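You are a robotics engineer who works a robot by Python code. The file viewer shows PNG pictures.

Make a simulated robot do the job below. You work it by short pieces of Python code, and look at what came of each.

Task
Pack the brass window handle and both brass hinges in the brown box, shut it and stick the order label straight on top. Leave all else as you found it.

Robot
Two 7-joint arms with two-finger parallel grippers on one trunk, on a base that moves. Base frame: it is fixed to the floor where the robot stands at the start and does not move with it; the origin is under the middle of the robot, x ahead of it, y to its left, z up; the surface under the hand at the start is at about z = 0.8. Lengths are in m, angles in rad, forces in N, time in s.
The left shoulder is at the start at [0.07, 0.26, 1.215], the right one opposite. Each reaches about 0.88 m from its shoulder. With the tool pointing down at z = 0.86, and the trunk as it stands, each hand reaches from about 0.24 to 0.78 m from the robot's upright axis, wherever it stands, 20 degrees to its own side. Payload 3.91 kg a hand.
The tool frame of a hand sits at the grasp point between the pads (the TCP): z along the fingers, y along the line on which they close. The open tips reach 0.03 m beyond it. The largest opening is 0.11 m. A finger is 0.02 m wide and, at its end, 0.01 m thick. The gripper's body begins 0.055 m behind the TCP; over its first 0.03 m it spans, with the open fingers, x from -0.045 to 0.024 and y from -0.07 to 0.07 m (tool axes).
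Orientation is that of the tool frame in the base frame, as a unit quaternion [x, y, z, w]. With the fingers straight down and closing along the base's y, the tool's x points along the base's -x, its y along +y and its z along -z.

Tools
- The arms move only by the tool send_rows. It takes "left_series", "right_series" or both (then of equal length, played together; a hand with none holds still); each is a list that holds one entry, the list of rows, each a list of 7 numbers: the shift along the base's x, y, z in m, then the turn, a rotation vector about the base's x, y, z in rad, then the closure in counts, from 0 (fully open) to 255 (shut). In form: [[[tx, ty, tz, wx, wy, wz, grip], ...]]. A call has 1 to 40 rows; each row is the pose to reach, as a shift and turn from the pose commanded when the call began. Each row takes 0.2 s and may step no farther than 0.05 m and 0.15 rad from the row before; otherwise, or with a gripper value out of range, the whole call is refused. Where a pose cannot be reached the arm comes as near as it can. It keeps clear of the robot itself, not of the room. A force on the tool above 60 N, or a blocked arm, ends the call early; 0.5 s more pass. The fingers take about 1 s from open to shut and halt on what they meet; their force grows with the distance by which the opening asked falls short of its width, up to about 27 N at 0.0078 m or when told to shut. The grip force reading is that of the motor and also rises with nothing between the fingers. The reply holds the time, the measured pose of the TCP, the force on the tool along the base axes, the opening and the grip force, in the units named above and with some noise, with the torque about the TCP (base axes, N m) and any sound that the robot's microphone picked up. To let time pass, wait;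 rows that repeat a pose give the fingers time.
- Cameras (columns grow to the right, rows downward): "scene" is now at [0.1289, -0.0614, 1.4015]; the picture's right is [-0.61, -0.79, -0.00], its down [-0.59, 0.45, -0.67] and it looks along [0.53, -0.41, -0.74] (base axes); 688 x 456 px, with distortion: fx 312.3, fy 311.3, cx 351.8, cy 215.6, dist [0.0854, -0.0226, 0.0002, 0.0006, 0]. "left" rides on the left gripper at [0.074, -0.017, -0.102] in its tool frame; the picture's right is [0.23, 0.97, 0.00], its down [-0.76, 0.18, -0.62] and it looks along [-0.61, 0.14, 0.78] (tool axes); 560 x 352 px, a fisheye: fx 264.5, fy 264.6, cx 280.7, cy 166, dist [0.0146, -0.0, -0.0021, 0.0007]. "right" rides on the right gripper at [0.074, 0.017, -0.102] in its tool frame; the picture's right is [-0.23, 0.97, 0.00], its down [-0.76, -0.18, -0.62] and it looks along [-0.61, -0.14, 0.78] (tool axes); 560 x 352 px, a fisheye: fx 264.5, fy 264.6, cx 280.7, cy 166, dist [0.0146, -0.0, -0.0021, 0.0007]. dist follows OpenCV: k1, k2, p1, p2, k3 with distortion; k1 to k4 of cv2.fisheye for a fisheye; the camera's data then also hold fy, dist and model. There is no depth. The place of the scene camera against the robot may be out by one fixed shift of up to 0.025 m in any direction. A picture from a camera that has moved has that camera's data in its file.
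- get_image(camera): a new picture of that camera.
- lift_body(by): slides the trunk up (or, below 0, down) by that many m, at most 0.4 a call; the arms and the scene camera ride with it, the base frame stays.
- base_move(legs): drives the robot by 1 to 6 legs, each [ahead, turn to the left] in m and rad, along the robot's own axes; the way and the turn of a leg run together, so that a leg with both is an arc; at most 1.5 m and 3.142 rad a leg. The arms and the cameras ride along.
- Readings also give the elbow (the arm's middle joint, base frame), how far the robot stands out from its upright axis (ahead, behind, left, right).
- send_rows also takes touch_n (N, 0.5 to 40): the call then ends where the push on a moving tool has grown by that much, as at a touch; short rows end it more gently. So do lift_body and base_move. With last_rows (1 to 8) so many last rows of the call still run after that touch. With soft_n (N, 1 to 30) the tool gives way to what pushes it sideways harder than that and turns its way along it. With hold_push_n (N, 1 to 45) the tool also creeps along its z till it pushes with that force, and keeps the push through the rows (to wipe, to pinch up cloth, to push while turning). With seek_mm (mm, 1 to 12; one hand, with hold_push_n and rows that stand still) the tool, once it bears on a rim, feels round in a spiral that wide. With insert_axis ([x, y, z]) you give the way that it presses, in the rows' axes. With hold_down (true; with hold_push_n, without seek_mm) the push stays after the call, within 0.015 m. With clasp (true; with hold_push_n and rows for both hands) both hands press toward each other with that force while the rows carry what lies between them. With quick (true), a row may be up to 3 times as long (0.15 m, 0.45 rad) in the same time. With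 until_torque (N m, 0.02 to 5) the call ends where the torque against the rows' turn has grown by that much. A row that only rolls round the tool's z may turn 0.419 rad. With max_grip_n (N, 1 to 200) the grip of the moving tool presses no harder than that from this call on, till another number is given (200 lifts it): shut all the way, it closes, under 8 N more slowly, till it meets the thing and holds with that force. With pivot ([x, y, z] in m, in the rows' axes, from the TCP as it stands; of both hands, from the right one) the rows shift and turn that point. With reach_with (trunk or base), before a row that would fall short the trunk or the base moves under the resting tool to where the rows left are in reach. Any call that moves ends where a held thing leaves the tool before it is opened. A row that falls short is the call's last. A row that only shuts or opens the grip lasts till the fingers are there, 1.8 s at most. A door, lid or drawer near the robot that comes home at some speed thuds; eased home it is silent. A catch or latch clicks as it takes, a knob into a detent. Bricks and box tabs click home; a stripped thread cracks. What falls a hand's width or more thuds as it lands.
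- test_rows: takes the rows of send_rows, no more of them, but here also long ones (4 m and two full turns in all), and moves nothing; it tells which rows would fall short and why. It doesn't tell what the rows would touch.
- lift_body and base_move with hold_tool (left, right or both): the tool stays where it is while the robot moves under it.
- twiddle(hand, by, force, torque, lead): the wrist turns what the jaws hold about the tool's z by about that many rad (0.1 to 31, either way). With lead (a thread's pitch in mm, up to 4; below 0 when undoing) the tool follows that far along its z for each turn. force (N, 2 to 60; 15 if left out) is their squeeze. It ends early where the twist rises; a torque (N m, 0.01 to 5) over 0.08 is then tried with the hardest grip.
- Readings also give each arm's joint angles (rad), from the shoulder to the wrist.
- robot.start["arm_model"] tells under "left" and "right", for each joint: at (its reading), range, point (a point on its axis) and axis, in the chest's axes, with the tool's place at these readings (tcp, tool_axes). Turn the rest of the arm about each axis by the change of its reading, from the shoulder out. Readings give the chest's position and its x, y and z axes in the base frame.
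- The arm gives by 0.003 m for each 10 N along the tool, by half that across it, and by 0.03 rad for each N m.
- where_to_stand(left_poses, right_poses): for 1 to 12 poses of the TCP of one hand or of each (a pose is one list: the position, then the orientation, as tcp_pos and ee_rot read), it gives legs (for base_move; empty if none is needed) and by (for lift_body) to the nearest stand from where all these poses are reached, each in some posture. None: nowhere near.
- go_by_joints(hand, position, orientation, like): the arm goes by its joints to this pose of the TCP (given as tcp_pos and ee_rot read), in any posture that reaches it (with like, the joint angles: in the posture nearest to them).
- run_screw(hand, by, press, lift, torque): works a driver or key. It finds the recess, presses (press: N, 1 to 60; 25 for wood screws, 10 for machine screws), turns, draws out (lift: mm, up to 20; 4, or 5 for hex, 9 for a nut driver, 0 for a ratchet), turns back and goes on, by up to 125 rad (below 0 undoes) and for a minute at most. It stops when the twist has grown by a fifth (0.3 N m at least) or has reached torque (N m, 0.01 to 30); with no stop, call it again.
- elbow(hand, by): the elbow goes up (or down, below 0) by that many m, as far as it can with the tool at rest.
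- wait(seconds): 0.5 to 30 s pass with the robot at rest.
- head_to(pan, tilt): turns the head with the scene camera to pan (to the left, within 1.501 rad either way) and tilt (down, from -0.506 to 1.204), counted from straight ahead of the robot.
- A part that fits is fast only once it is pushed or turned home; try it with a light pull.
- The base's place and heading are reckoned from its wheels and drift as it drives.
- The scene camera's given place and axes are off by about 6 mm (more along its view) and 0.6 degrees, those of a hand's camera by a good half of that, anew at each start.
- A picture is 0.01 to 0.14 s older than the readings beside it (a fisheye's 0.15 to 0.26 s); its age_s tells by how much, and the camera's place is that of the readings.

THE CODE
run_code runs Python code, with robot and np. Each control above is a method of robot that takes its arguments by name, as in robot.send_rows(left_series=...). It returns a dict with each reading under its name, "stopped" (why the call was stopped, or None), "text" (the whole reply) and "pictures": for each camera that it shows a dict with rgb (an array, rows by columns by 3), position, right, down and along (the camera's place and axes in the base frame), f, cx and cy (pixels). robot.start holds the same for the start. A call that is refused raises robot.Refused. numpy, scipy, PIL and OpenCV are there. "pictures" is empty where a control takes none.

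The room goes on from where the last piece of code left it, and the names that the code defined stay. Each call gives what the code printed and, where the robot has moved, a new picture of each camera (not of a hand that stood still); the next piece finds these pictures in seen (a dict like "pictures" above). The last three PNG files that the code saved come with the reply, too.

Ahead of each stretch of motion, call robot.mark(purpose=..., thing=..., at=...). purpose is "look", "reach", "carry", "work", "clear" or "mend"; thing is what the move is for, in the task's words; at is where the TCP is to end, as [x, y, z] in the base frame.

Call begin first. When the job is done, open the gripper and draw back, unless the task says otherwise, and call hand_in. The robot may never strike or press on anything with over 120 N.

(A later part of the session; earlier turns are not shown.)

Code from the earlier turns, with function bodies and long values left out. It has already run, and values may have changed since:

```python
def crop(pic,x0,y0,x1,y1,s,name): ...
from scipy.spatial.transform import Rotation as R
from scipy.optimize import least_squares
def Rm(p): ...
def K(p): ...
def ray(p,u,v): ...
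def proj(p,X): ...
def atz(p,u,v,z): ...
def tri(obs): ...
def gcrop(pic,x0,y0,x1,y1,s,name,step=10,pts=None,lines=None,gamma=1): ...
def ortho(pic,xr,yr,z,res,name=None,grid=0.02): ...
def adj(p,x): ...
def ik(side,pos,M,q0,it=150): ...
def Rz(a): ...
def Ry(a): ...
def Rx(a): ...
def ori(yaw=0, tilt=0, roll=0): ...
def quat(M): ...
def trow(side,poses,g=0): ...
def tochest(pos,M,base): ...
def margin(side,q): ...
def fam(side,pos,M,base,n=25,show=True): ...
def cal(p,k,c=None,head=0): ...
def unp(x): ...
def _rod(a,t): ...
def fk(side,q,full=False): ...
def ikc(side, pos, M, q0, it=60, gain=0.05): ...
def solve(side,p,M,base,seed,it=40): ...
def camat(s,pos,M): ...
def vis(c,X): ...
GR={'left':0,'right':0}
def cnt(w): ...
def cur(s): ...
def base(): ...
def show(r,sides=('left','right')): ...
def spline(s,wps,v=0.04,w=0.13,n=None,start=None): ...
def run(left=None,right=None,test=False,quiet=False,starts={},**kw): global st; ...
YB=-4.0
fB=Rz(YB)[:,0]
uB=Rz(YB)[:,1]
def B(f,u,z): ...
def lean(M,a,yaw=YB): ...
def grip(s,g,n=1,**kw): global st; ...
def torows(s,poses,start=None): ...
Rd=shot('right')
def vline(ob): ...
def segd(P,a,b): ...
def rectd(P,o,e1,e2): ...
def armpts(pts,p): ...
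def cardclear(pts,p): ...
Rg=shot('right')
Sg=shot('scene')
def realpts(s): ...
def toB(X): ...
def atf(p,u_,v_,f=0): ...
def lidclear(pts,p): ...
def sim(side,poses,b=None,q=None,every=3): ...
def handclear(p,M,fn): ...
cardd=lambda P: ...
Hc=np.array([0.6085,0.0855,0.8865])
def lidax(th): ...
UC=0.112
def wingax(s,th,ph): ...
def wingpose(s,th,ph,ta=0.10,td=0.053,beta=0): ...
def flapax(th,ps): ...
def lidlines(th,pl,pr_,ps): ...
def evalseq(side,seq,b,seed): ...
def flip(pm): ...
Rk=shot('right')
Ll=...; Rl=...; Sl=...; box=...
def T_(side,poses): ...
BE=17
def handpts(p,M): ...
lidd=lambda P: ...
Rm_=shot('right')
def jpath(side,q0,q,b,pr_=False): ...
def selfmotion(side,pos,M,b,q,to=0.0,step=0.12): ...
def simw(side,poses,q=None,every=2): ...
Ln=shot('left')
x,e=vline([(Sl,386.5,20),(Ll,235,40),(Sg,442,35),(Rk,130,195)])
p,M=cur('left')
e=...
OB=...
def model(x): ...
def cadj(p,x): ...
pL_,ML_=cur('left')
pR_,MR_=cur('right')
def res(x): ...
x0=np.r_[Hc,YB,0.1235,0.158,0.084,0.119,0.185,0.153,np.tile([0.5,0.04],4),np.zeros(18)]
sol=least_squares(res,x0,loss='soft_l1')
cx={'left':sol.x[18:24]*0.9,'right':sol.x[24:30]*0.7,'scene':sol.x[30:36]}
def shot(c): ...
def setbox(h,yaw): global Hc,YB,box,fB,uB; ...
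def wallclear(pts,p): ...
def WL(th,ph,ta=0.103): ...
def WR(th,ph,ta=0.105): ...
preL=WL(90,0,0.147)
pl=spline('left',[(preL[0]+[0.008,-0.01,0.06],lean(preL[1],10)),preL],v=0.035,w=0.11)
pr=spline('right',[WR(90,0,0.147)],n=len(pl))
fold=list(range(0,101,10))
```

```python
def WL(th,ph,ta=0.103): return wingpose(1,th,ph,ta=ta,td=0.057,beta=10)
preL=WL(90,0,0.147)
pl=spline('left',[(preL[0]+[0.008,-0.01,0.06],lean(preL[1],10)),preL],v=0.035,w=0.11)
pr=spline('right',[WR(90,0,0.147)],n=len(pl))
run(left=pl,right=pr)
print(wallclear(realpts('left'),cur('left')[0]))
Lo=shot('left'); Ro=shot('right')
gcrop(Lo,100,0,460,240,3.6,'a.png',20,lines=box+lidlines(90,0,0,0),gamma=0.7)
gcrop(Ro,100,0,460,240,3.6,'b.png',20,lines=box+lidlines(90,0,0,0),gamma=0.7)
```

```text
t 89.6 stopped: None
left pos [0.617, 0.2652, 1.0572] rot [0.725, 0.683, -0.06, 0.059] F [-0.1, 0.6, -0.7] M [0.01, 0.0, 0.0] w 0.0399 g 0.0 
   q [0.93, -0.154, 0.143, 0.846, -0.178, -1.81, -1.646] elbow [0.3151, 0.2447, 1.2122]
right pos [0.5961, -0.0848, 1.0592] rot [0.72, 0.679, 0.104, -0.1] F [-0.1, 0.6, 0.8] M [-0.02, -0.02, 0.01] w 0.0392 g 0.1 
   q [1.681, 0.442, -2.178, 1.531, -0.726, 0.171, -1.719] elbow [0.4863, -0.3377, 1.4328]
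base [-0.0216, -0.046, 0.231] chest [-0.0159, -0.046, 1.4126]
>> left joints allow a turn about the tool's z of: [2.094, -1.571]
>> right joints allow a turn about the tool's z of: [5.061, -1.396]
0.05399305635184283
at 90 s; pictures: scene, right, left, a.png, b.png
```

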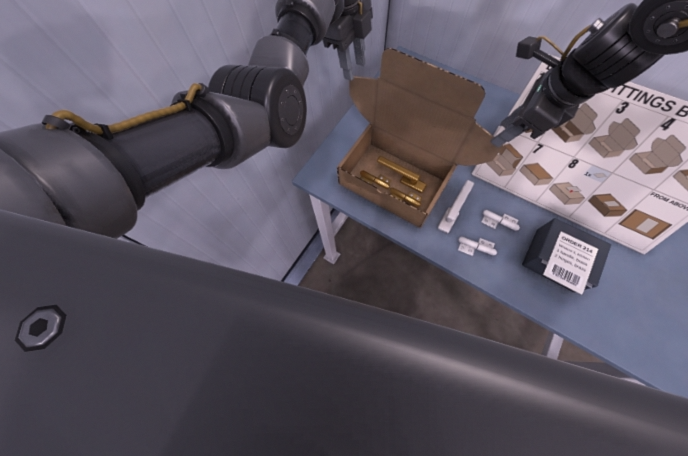

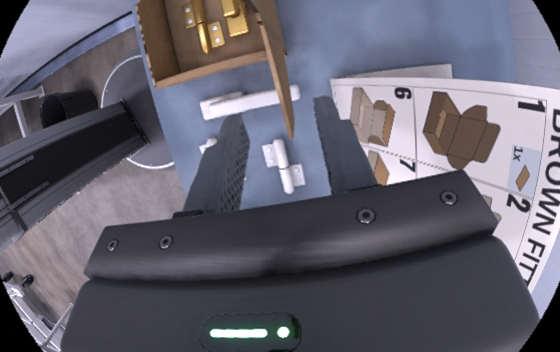

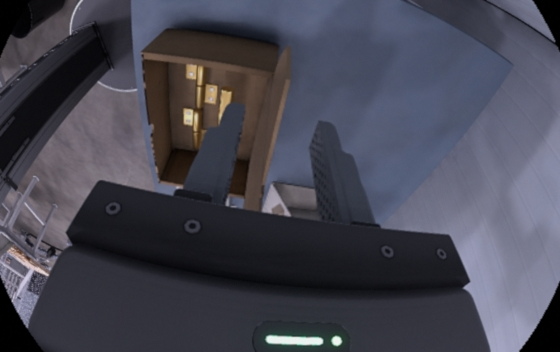

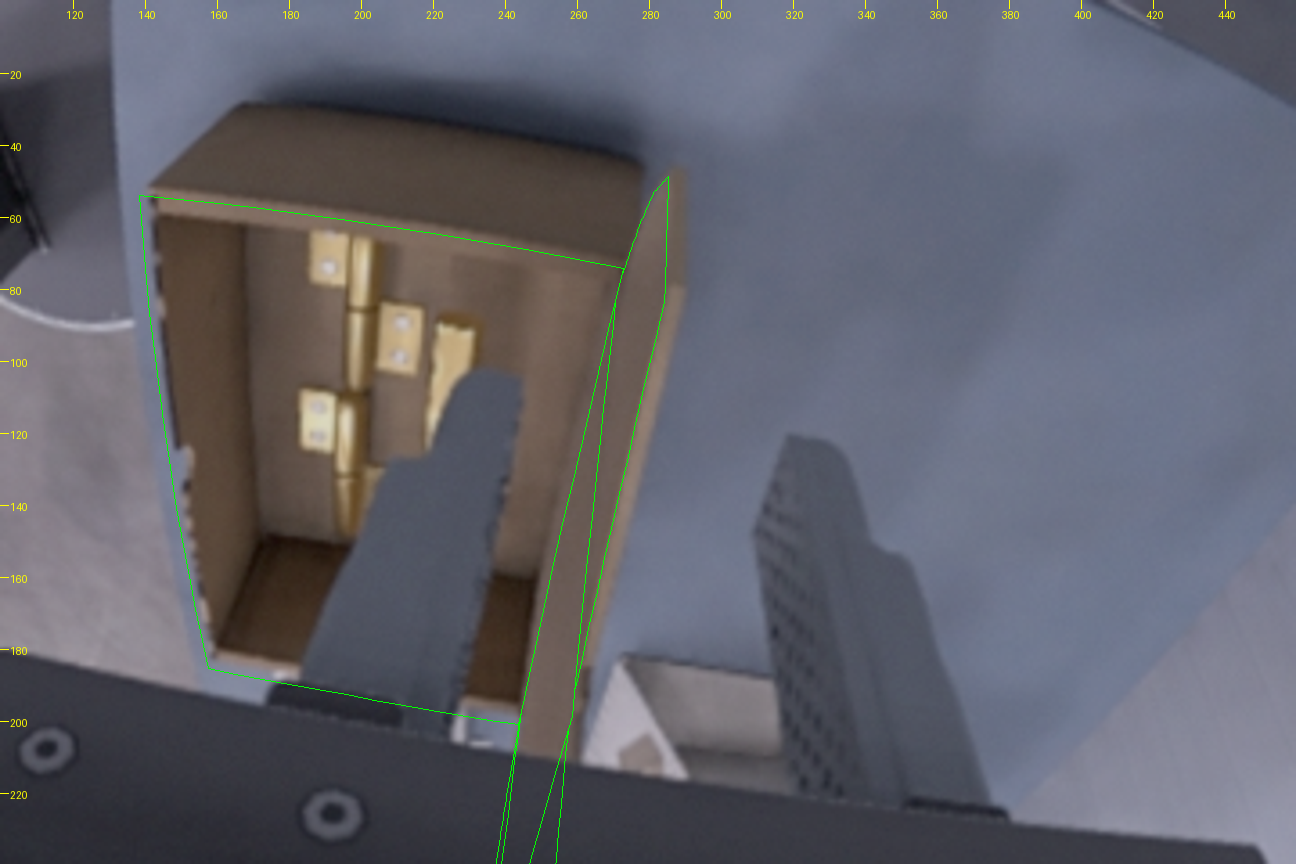

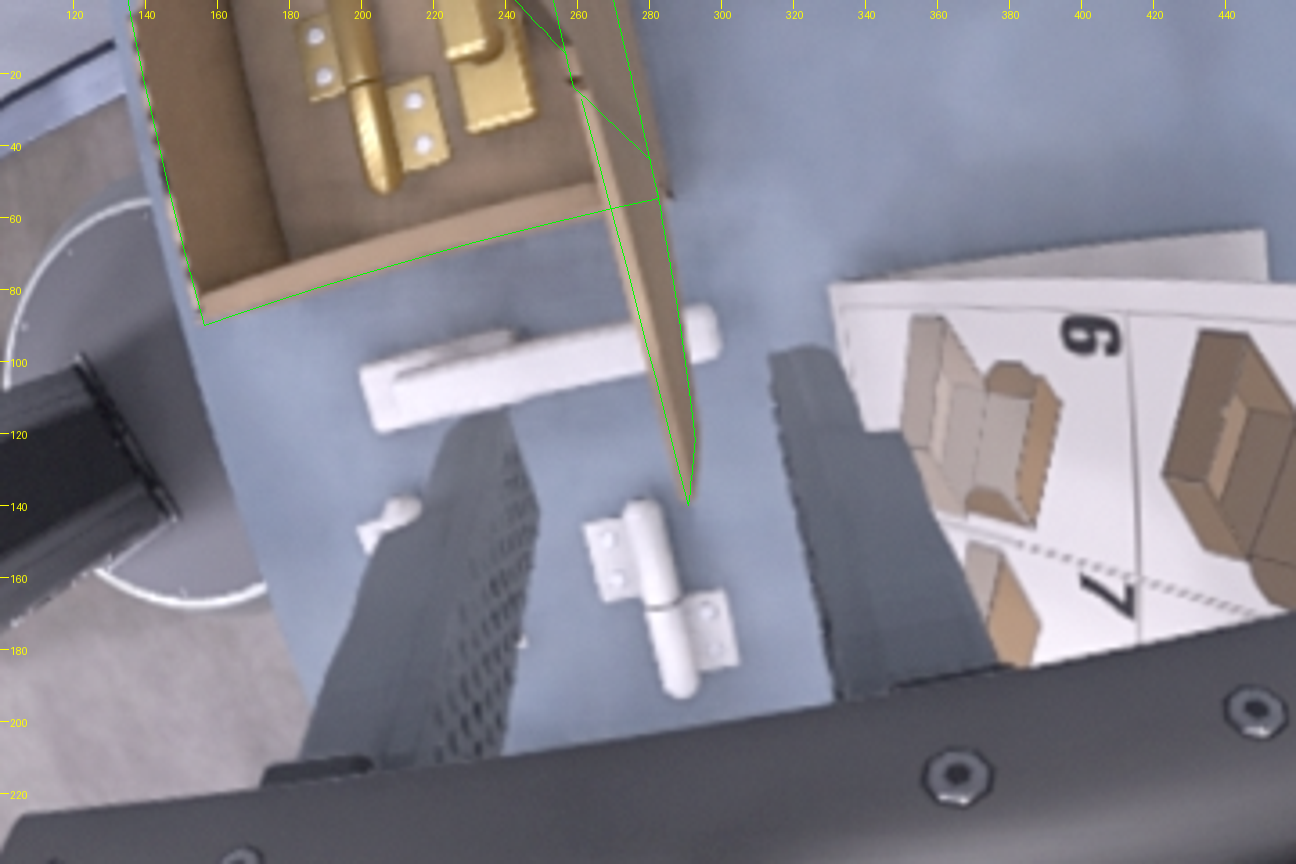

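```python
setbox(Hc+0.001*fB+0.001*uB,YB)
robot.mark(purpose="reach",thing="side flaps of the brown box's lid",at=WR(90,0)[0].tolist())
pl=spline('left',[(*WL(90,0),cnt(0.025))],v=0.02); pr=spline('right',[(*WR(90,0),cnt(0.025))],n=len(pl))
run(left=pl,right=pr)
st=robot.send_rows(left_series=[[[0,0,0,0,0,0,255]]],right_series=[[[0,0,0,0,0,0,255]]],max_grip_n=15); GR['left']=GR['right']=255; show(st)
```

```text
t 91.2 stopped: None
left pos [0.6175, 0.2657, 1.018] rot [0.725, 0.683, -0.065, 0.061] F [-0.3, 0.1, -0.1] M [0.01, -0.04, 0.02] w 0.0249 g 0.1 
   q [0.93, -0.136, 0.14, 0.712, -0.18, -1.682, -1.653] elbow [0.3149, 0.2516, 1.2136]
right pos [0.5936, -0.0834, 1.0159] rot [0.718, 0.68, 0.108, -0.104] F [0.0, -0.3, -0.3] M [0.01, -0.01, 0.0] w 0.0257 g 0.3 
   q [1.592, 0.424, -2.19, 1.466, -0.67, 0.143, -1.763] elbow [0.4854, -0.3324, 1.403]
base [-0.0216, -0.046, 0.231] chest [-0.016, -0.046, 1.4126]
>> left joints allow a turn about the tool's z of: [1.92, -5.585]
>> right joints allow a turn about the tool's z of: [5.236, -1.396]
t 93.1 stopped: None
left pos [0.6174, 0.266, 1.0175] rot [0.726, 0.682, -0.064, 0.062] F [0.8, 1.8, -0.2] M [0.02, -0.09, -0.05] w 0.0023 g 16.3 
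   q [0.927, -0.136, 0.14, 0.719, -0.182, -1.684, -1.653] elbow [0.3158, 0.2501, 1.2098]
right pos [0.5957, -0.0836, 1.0162] rot [0.719, 0.678, 0.109, -0.102] F [2.2, -2.0, 0.7] M [-0.02, -0.1, -0.16] w 0.0021 g 16.7 
   q [1.592, 0.426, -2.189, 1.468, -0.668, 0.136, -1.761] elbow [0.4854, -0.3324, 1.403]
base [-0.0216, -0.046, 0.231] chest [-0.0157, -0.0459, 1.4126]
>> left_mean force: [0.02, 0.7, 0.02]
>> right_mean force: [0.75, -0.5, 0.37]
>> left joints allow a turn about the tool's z of: [1.92, -5.585]
>> right joints allow a turn about the tool's z of: [5.236, -1.396]
at 93 s; pictures: scene, right, left
```

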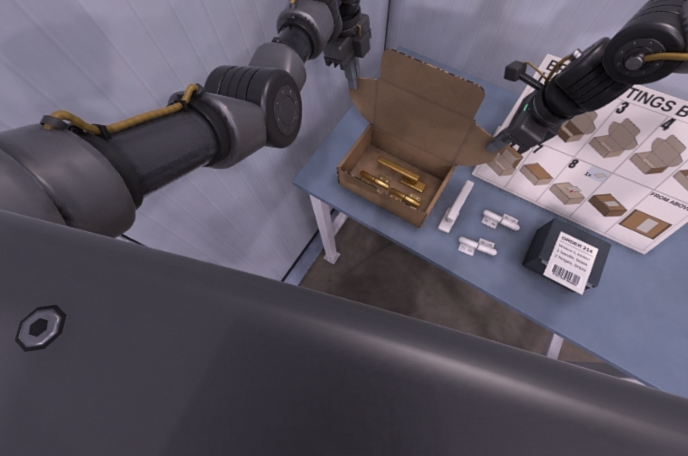

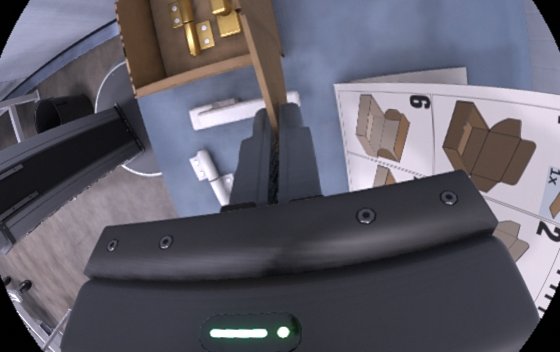

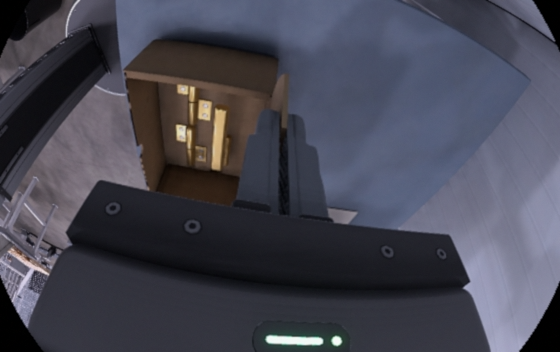

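```python
def ease(n):
    wt=np.ones(n); wt[0]=0.5; wt[-1]=0.4; wt[-2]=0.75; return np.cumsum(wt)/wt.sum()
t=ease(18)
pr=[(*WR(90,120*s),255) for s in t]; pl=[(*WL(90,35*s),255) for s in t]
tx=robot.test_rows(left_series=[torows('left',pl)],right_series=[torows('right',pr)])['text']; print(tx)
if 'every row' in tx:
    robot.mark(purpose="work",thing="side flaps of the brown box's lid",at=pr[-1][0].tolist())
    run(left=pl,right=pr)
    Sp=shot('scene'); gcrop(Sp,325,20,535,235,5,'a.png',10,gamma=0.7,lines=box+lidlines(90,35,120,0))
```

```text
every row is in reach
t 97.3 stopped: None
left pos [0.5813, 0.2567, 1.0156] rot [0.483, 0.871, -0.042, 0.077] F [-0.2, 2.1, 1.3] M [0.01, -0.08, -0.07] w 0.0023 g 16.6 
   q [0.702, -0.164, 0.035, 1.155, 0.068, -1.792, -1.234] elbow [0.2603, 0.2282, 1.1494]
right pos [0.5468, 0.0147, 1.018] rot [0.947, -0.285, 0.14, 0.044] F [0.9, -3.2, -0.2] M [-0.06, 0.08, -0.07] w 0.0021 g 17.0 
   q [1.499, -0.045, -2.007, 1.29, -1.306, -0.195, 0.616] elbow [0.4632, -0.1541, 1.3735]
base [-0.0216, -0.046, 0.231] chest [-0.0186, -0.0461, 1.4127]
>> left joints allow a turn about the tool's z of: [3.142, -0.873]
>> right joints allow a turn about the tool's z of: [2.443, -3.84]
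at 97 s; pictures: scene, right, left, a.png
```

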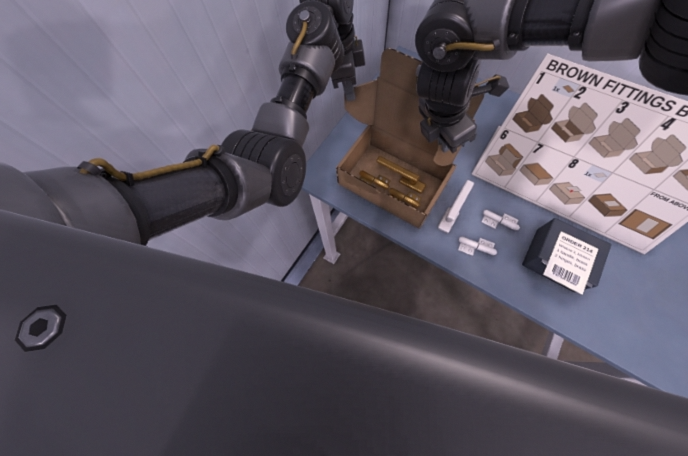

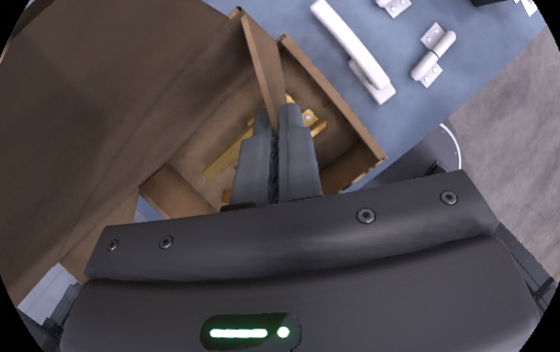

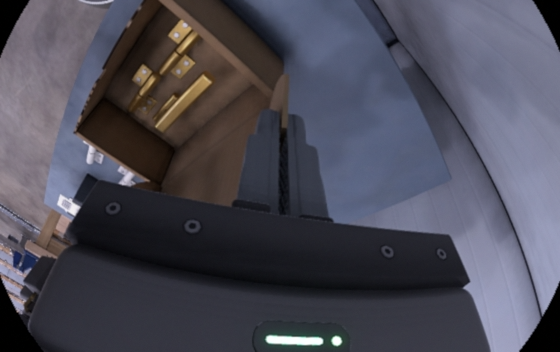

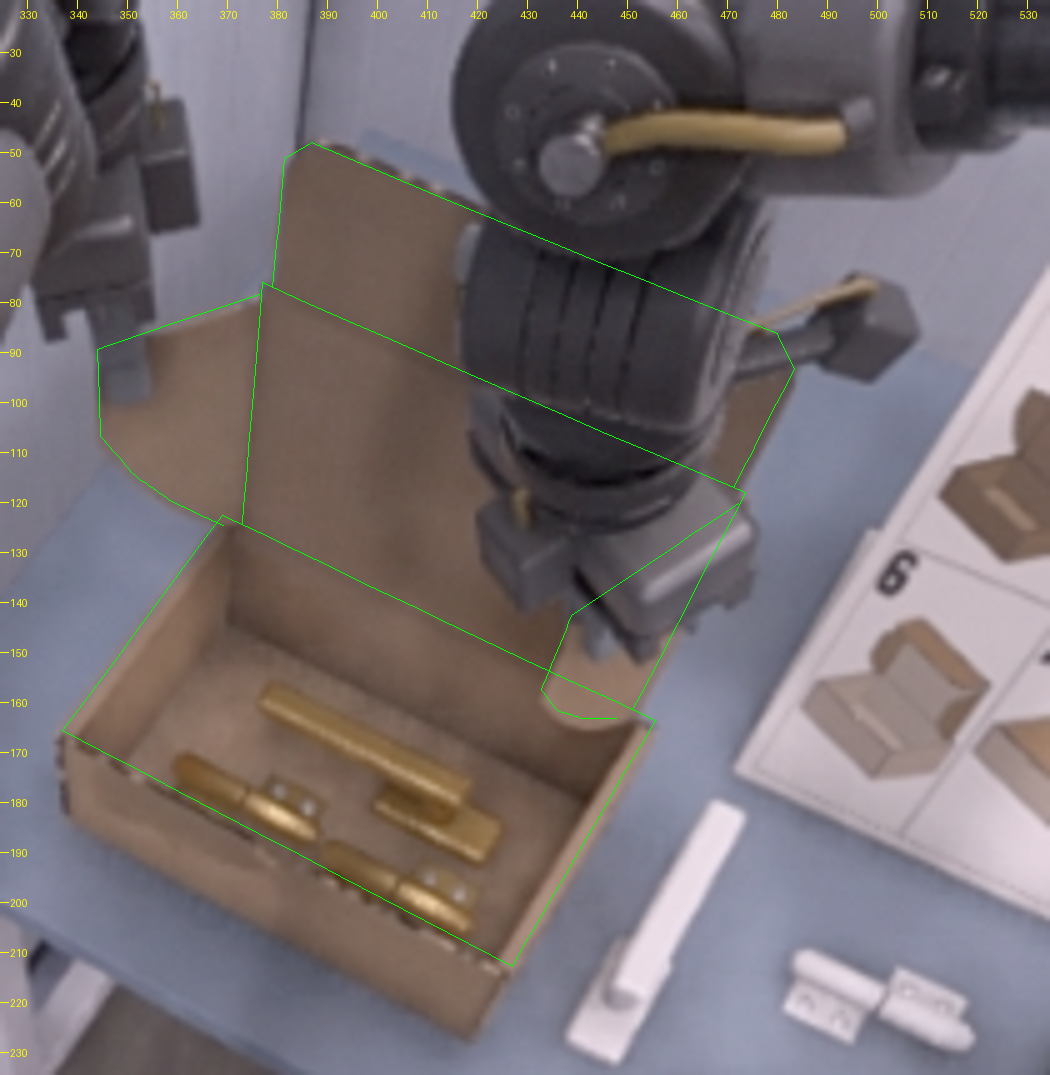

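```python
robot.mark(purpose="clear",thing="right side flap of the brown box's lid",at=st['right_tcp_pos'])
grip('right',cnt(0.075))
Rq=shot('right'); Sq=shot('scene')
gcrop(Rq,140,0,440,230,4.4,'a.png',20,lines=box+[lidlines(90,35,ph,0)[2] for ph in (70,80,90,100,110)],gamma=0.7)
```

```text
t 98.8 stopped: None
right pos [0.5468, 0.0169, 1.0172] rot [0.948, -0.282, 0.14, 0.042] F [-1.3, -0.3, -0.4] M [0.01, 0.05, -0.05] w 0.0756 g 0.5 
   q [1.499, -0.047, -2.007, 1.283, -1.304, -0.192, 0.609] elbow [0.4632, -0.1541, 1.3735]
base [-0.0216, -0.046, 0.231] chest [-0.0191, -0.0457, 1.4127]
>> left_mean force: [0.13, 1.31, 2.61]
>> right_mean force: [-0.19, -1.12, 0.15]
>> right joints allow a turn about the tool's z of: [2.443, -3.84]
at 99 s; pictures: scene, right, a.png
```

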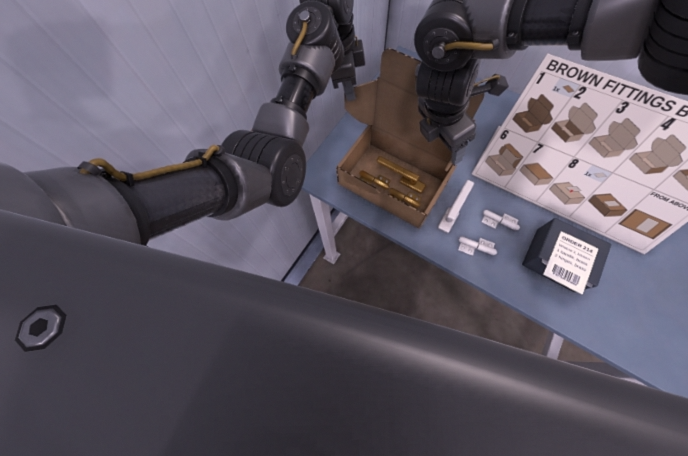

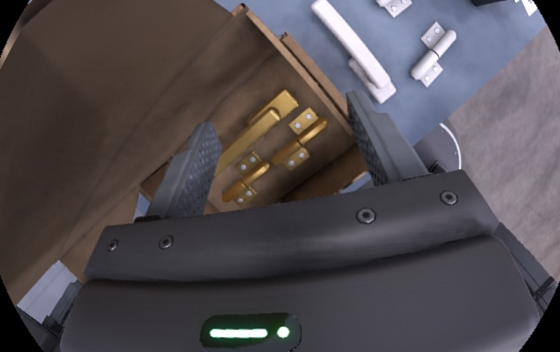

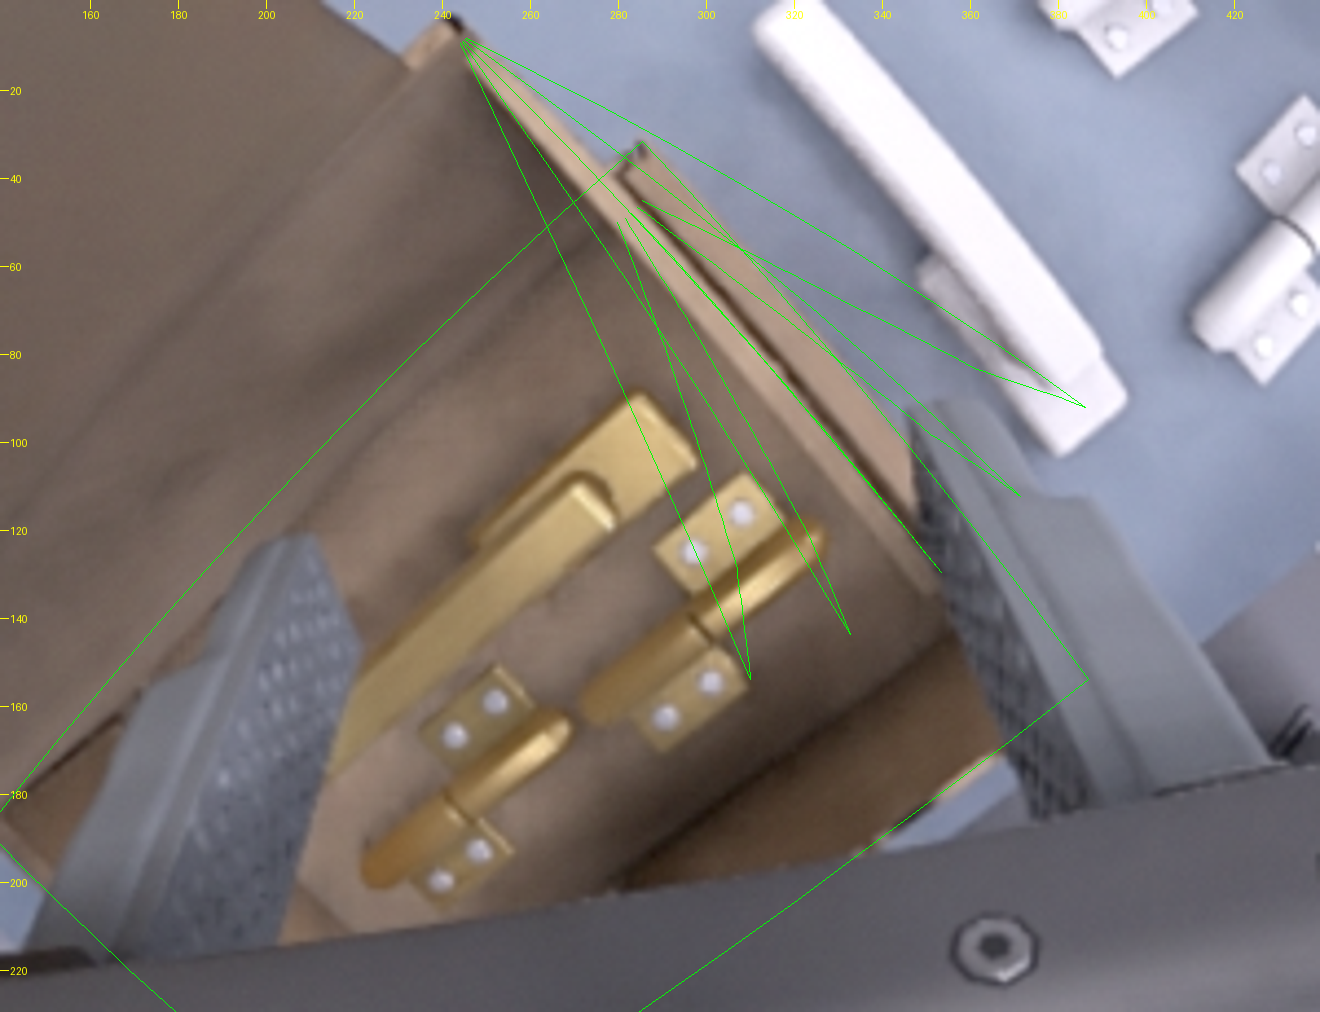

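```python
grip('right',0,n=4)
Rq2=shot('right')
gcrop(Rq2,140,0,440,230,4.4,'a.png',20,lines=box+[lidlines(90,35,ph,0)[2] for ph in (60,70,80,90)],gamma=0.7)
```

```text
t 100.2 stopped: None
right pos [0.5468, 0.0169, 1.0172] rot [0.948, -0.282, 0.14, 0.042] F [-0.3, -0.2, -0.6] M [0.02, 0.01, 0.02] w 0.1099 g 0.1 
   q [1.499, -0.045, -2.007, 1.285, -1.304, -0.192, 0.609] elbow [0.4632, -0.1541, 1.3735]
base [-0.0216, -0.046, 0.231] chest [-0.0189, -0.0457, 1.4127]
>> left_mean force: [0.25, 1.19, 2.93]
>> right_mean force: [-0.28, -0.06, -0.04]
>> right joints allow a turn about the tool's z of: [2.443, -3.84]
at 100 s; pictures: scene, right, a.png
```

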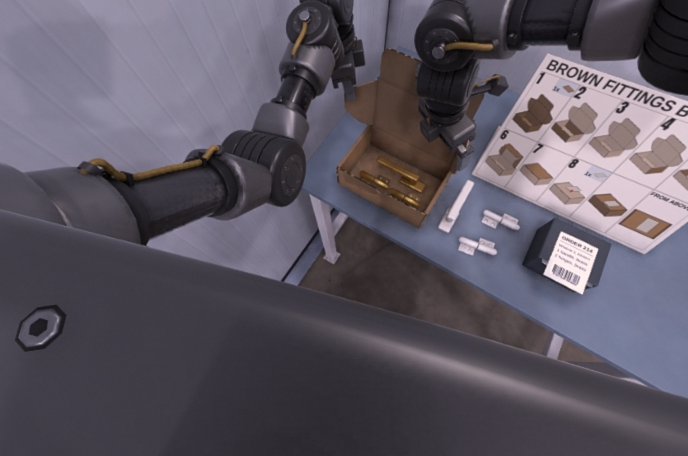

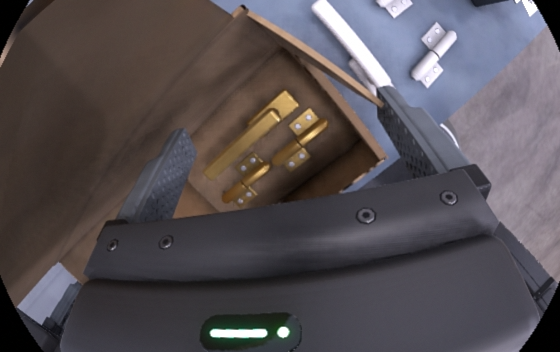

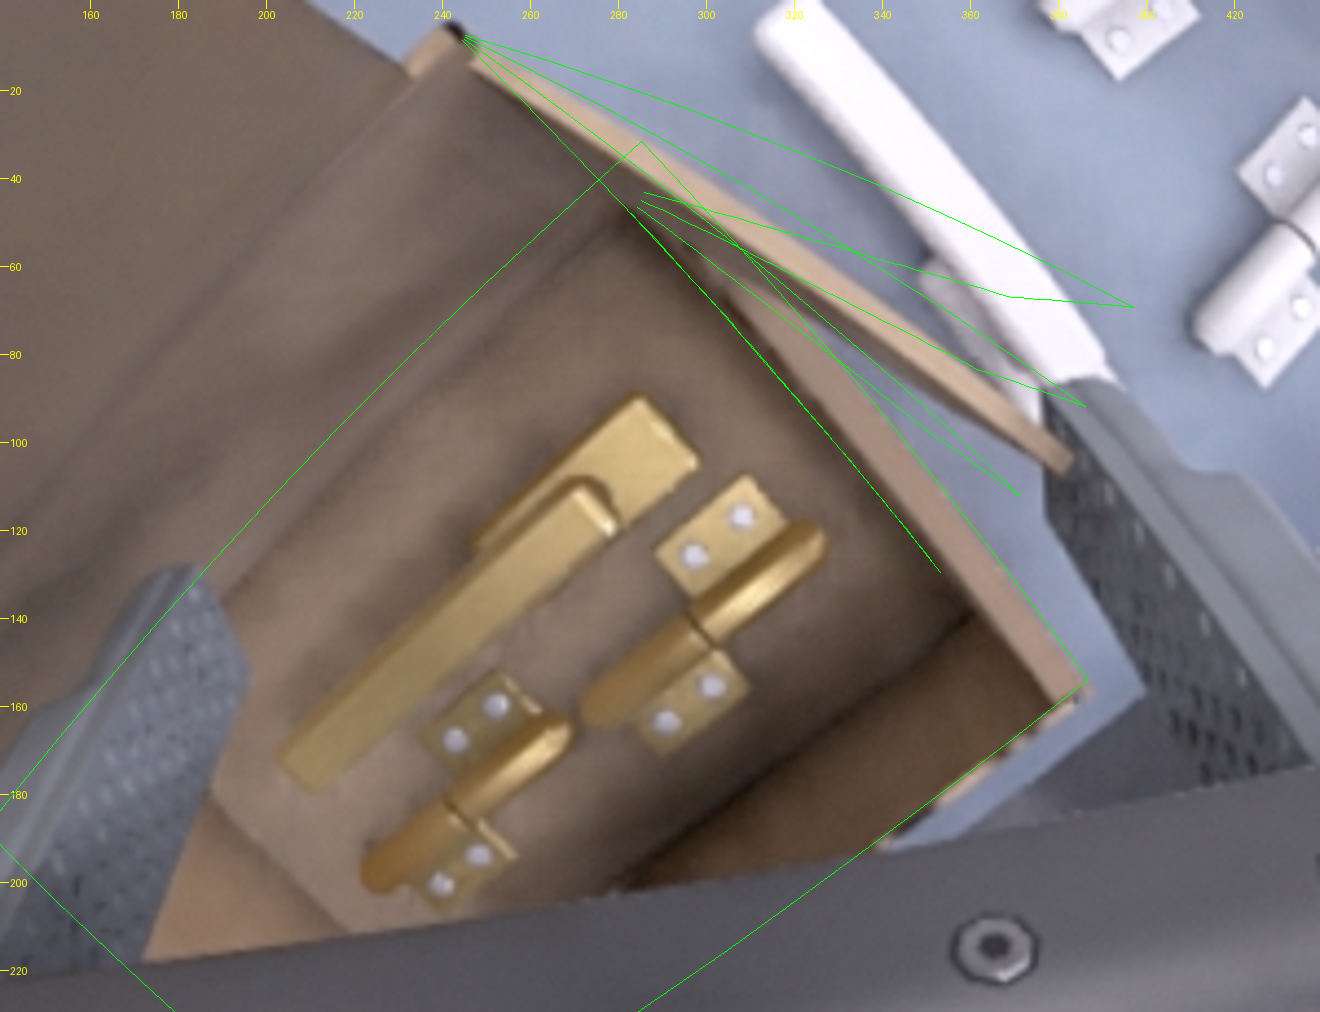

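```python
def pushR(ph,phh,be,w,ta=0.1,td=0.05,th=90):
    M=flip(wingpose(-1,th,phh,beta=be))[1]; a,d=wingax(-1,th,ph); a2,dn=wingax(-1,th,phh-90)
    ys=np.sign(M[:,1]@dn)
    _,nrm=wingax(-1,th,ph-90)
    P=Hc-UC*uB+a*ta+d*td+0.0015*nrm
    return P-M@[0.01,ys*w/2,0.03],M,ys
flapd=lambda P:(-(P-Hc)@fB)
def body(p,M): return np.array([[x,y,z] for x in (-0.045,0.024) for y in (-0.07,0.07) for z in (-0.055,-0.085)])@M.T+p
p,M=cur('right'); print('now',flapd(body(p,M)).min())
q=st['right_joint angles']
for phh in (100,110,120):
  for be in (17,25):
    for w in (0.03,):
        p,M,ys=pushR(143,phh,be,w); inner=np.array([[x,-ys*(w/2+t),z] for x in (-0.01,0.01) for t,z in ((0.01,0.03),(0.02,0.0))])@M.T+p
        qq,e,m,pts=solve('right',p,M,base(),q,15)
        cam=np.array([[x,y,z] for x in (0.055,0.095) for y in (-0.003,0.037) for z in (-0.08,-0.12)])@M.T+p
        print(phh,be,w,'body %.3f inner %.3f e %.3f m %.2f'%(flapd(body(p,M)).min(),flapd(inner).min(),e,m),'cam',toB(cam.mean(0)).round(3),'low %.3f'%(cam[:,2].min()-Hc[2]),T_('right',[(p,M)])[:60])
```

```text
now 0.01432487883038961
100 17 0.03 body 0.028 inner 0.024 e 0.000 m 0.32 cam [-0.008 -0.079  0.243] low 0.218 every row is in reach
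100 25 0.03 body 0.039 inner 0.024 e 0.000 m 0.28 cam [-0.028 -0.076  0.245] low 0.219 every row is in reach
110 17 0.03 body 0.013 inner 0.018 e 0.000 m 0.28 cam [-0.009 -0.083  0.243] low 0.218 every row is in reach
110 25 0.03 body 0.024 inner 0.018 e 0.000 m 0.23 cam [-0.028 -0.076  0.245] low 0.219 every row is in reach
120 17 0.03 body -0.001 inner 0.011 e 0.000 m 0.24 cam [-0.011 -0.087  0.243] low 0.218 every row is in reach
120 25 0.03 body 0.009 inner 0.011 e 0.000 m 0.17 cam [-0.029 -0.077  0.245] low 0.219 every row is in reach
at 100 s; pictures: scene
```

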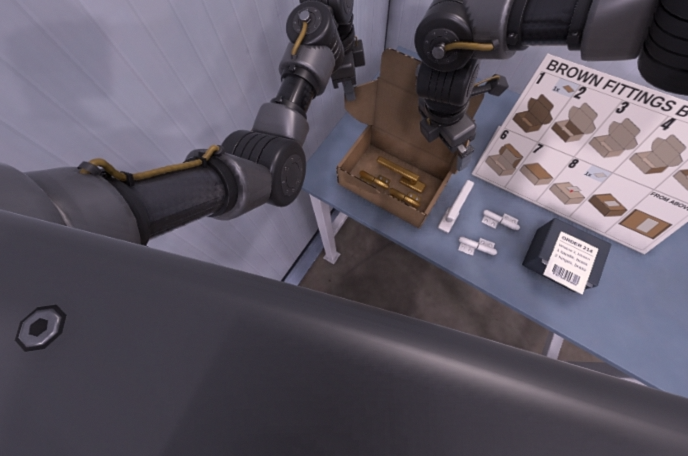

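```python
p0,M0=cur('right'); g=cnt(0.03)
wp=[(p0,M0,g)]*3+[(*pushR(ph,phh,be,0.03,ta=0.105)[:2],g) for ph,phh,be in ((115,118,18),(123,116,19),(131,114,20),(138,112,21),(143,110,22),(143,110,22),(143,110,22),(143,110,22))]
robot.mark(purpose="work",thing="right side flap of the brown box's lid",at=wp[-1][0].tolist())
run(right=wp)
print('left F',st['left_ft_force'])
Rr1=shot('right'); gcrop(Rr1,140,0,440,230,4.4,'a.png',20,lines=box+[lidlines(90,35,ph,0)[2] for ph in (130,140,150)],gamma=0.7)
```

```text
t 105.8 stopped: None
right pos [0.5562, 0.0415, 1.0119] rot [0.961, -0.199, 0.189, 0.039] F [-1.3, -0.9, 0.0] M [-0.04, 0.0, -0.03] w 0.0301 g 0.6 
   q [1.496, -0.129, -2.07, 1.215, -1.257, -0.253, 0.469] elbow [0.4519, -0.1239, 1.3693]
base [-0.0216, -0.046, 0.231] chest [-0.0175, -0.0452, 1.4112]
>> left_mean force: [0.61, 3.08, 3.1]
>> right_mean force: [-0.39, -1.38, -0.18]
>> right joints allow a turn about the tool's z of: [2.618, -3.665]
left F [0.2, 2.8, 3.2]
at 106 s; pictures: scene, right, a.png
```

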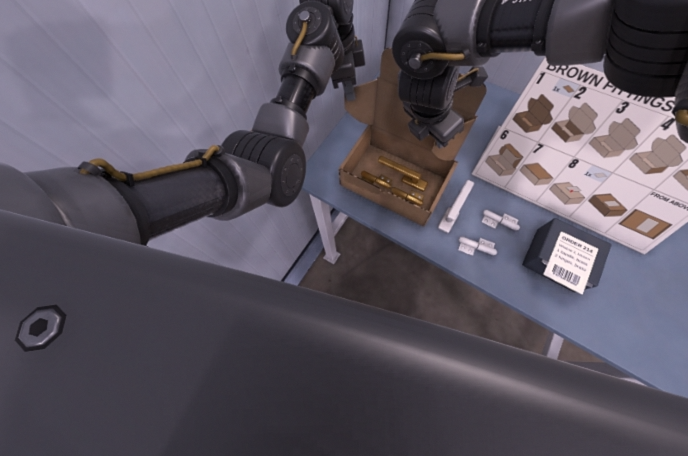

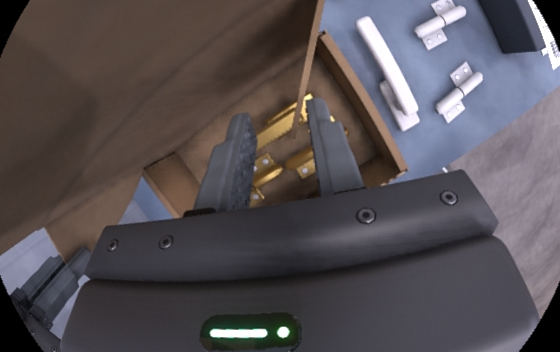

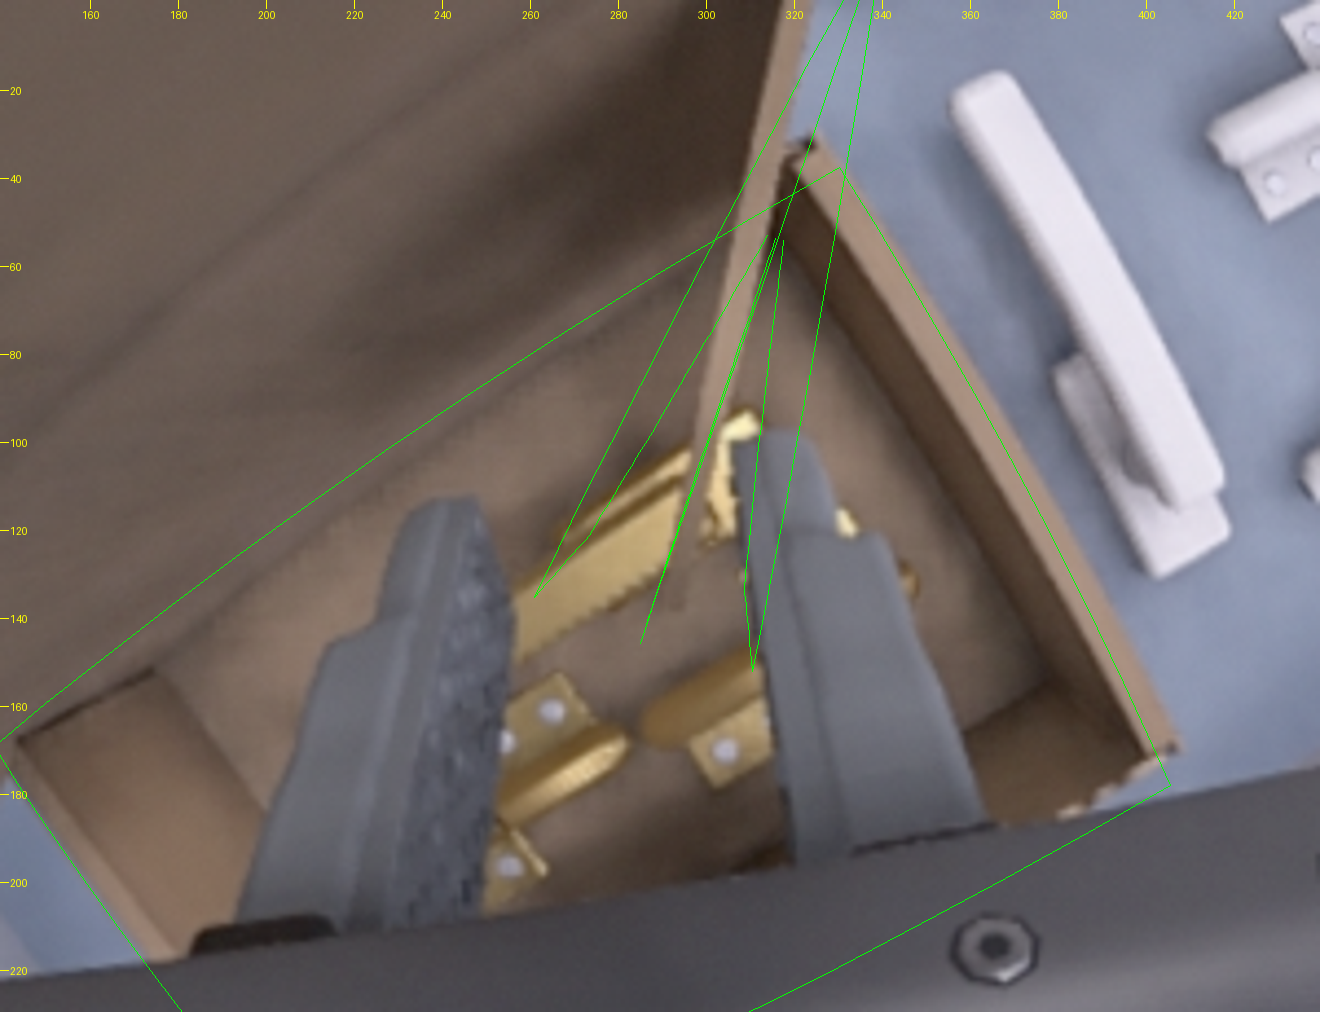

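```python
def fitbox(ob,apply=True):
    LOC={'FLt':(-0.157,0.124,0),'FRt':(-0.157,-0.124,0),'BLt':(0.0015,0.124,0),'BRt':(0.0015,-0.124,0),'FLb':(-0.157,0.124,-0.082),'FRb':(-0.157,-0.124,-0.082),'BLi':(-0.0015,0.114,0),'BRi':(-0.0015,-0.114,0)}
    def res(x): return np.concatenate([proj(p,np.r_[x[:2],Hc[2]]+Rz(x[2])@LOC[n])[0]-uv for p,n,uv in ob])
    s=least_squares(res,[Hc[0],Hc[1],YB]); print('box',s.x,'res',res(s.x).round(1))
    if apply: setbox([s.x[0],s.x[1],Hc[2]],s.x[2])
fitbox([(Rq2,'BRt',(285.5,31.5)),(Rq2,'FRt',(388,156))],False)
fitbox([(Rr1,'BRt',(323,31)),(Rr1,'FRt',(407.5,169)),(Rr1,'BLi',(144,168))])
Sr=shot('scene'); Lr=shot('left')
gcrop(Rr1,140,0,440,230,4.4,'a.png',20,lines=box+[lidlines(90,35,ph,0)[2] for ph in (120,130,140)],gamma=0.7)
gcrop(Sr,325,20,535,235,5,'b.png',10,gamma=0.7,lines=box+lidlines(90,35,130,0))
gcrop(Lr,40,0,340,230,4.4,'c.png',20,lines=box+lidlines(90,35,130,0),gamma=0.6)
```

```text
box [ 0.6049  0.0919 -3.5312] res [ 0.3  0.4 -0.4 -0.5]
box [ 0.609   0.0933 -0.9583] res [ 0.3 -0.8 -0.6  0.3  0.3  0.4]
at 106 s; pictures: a.png, b.png, c.png
```

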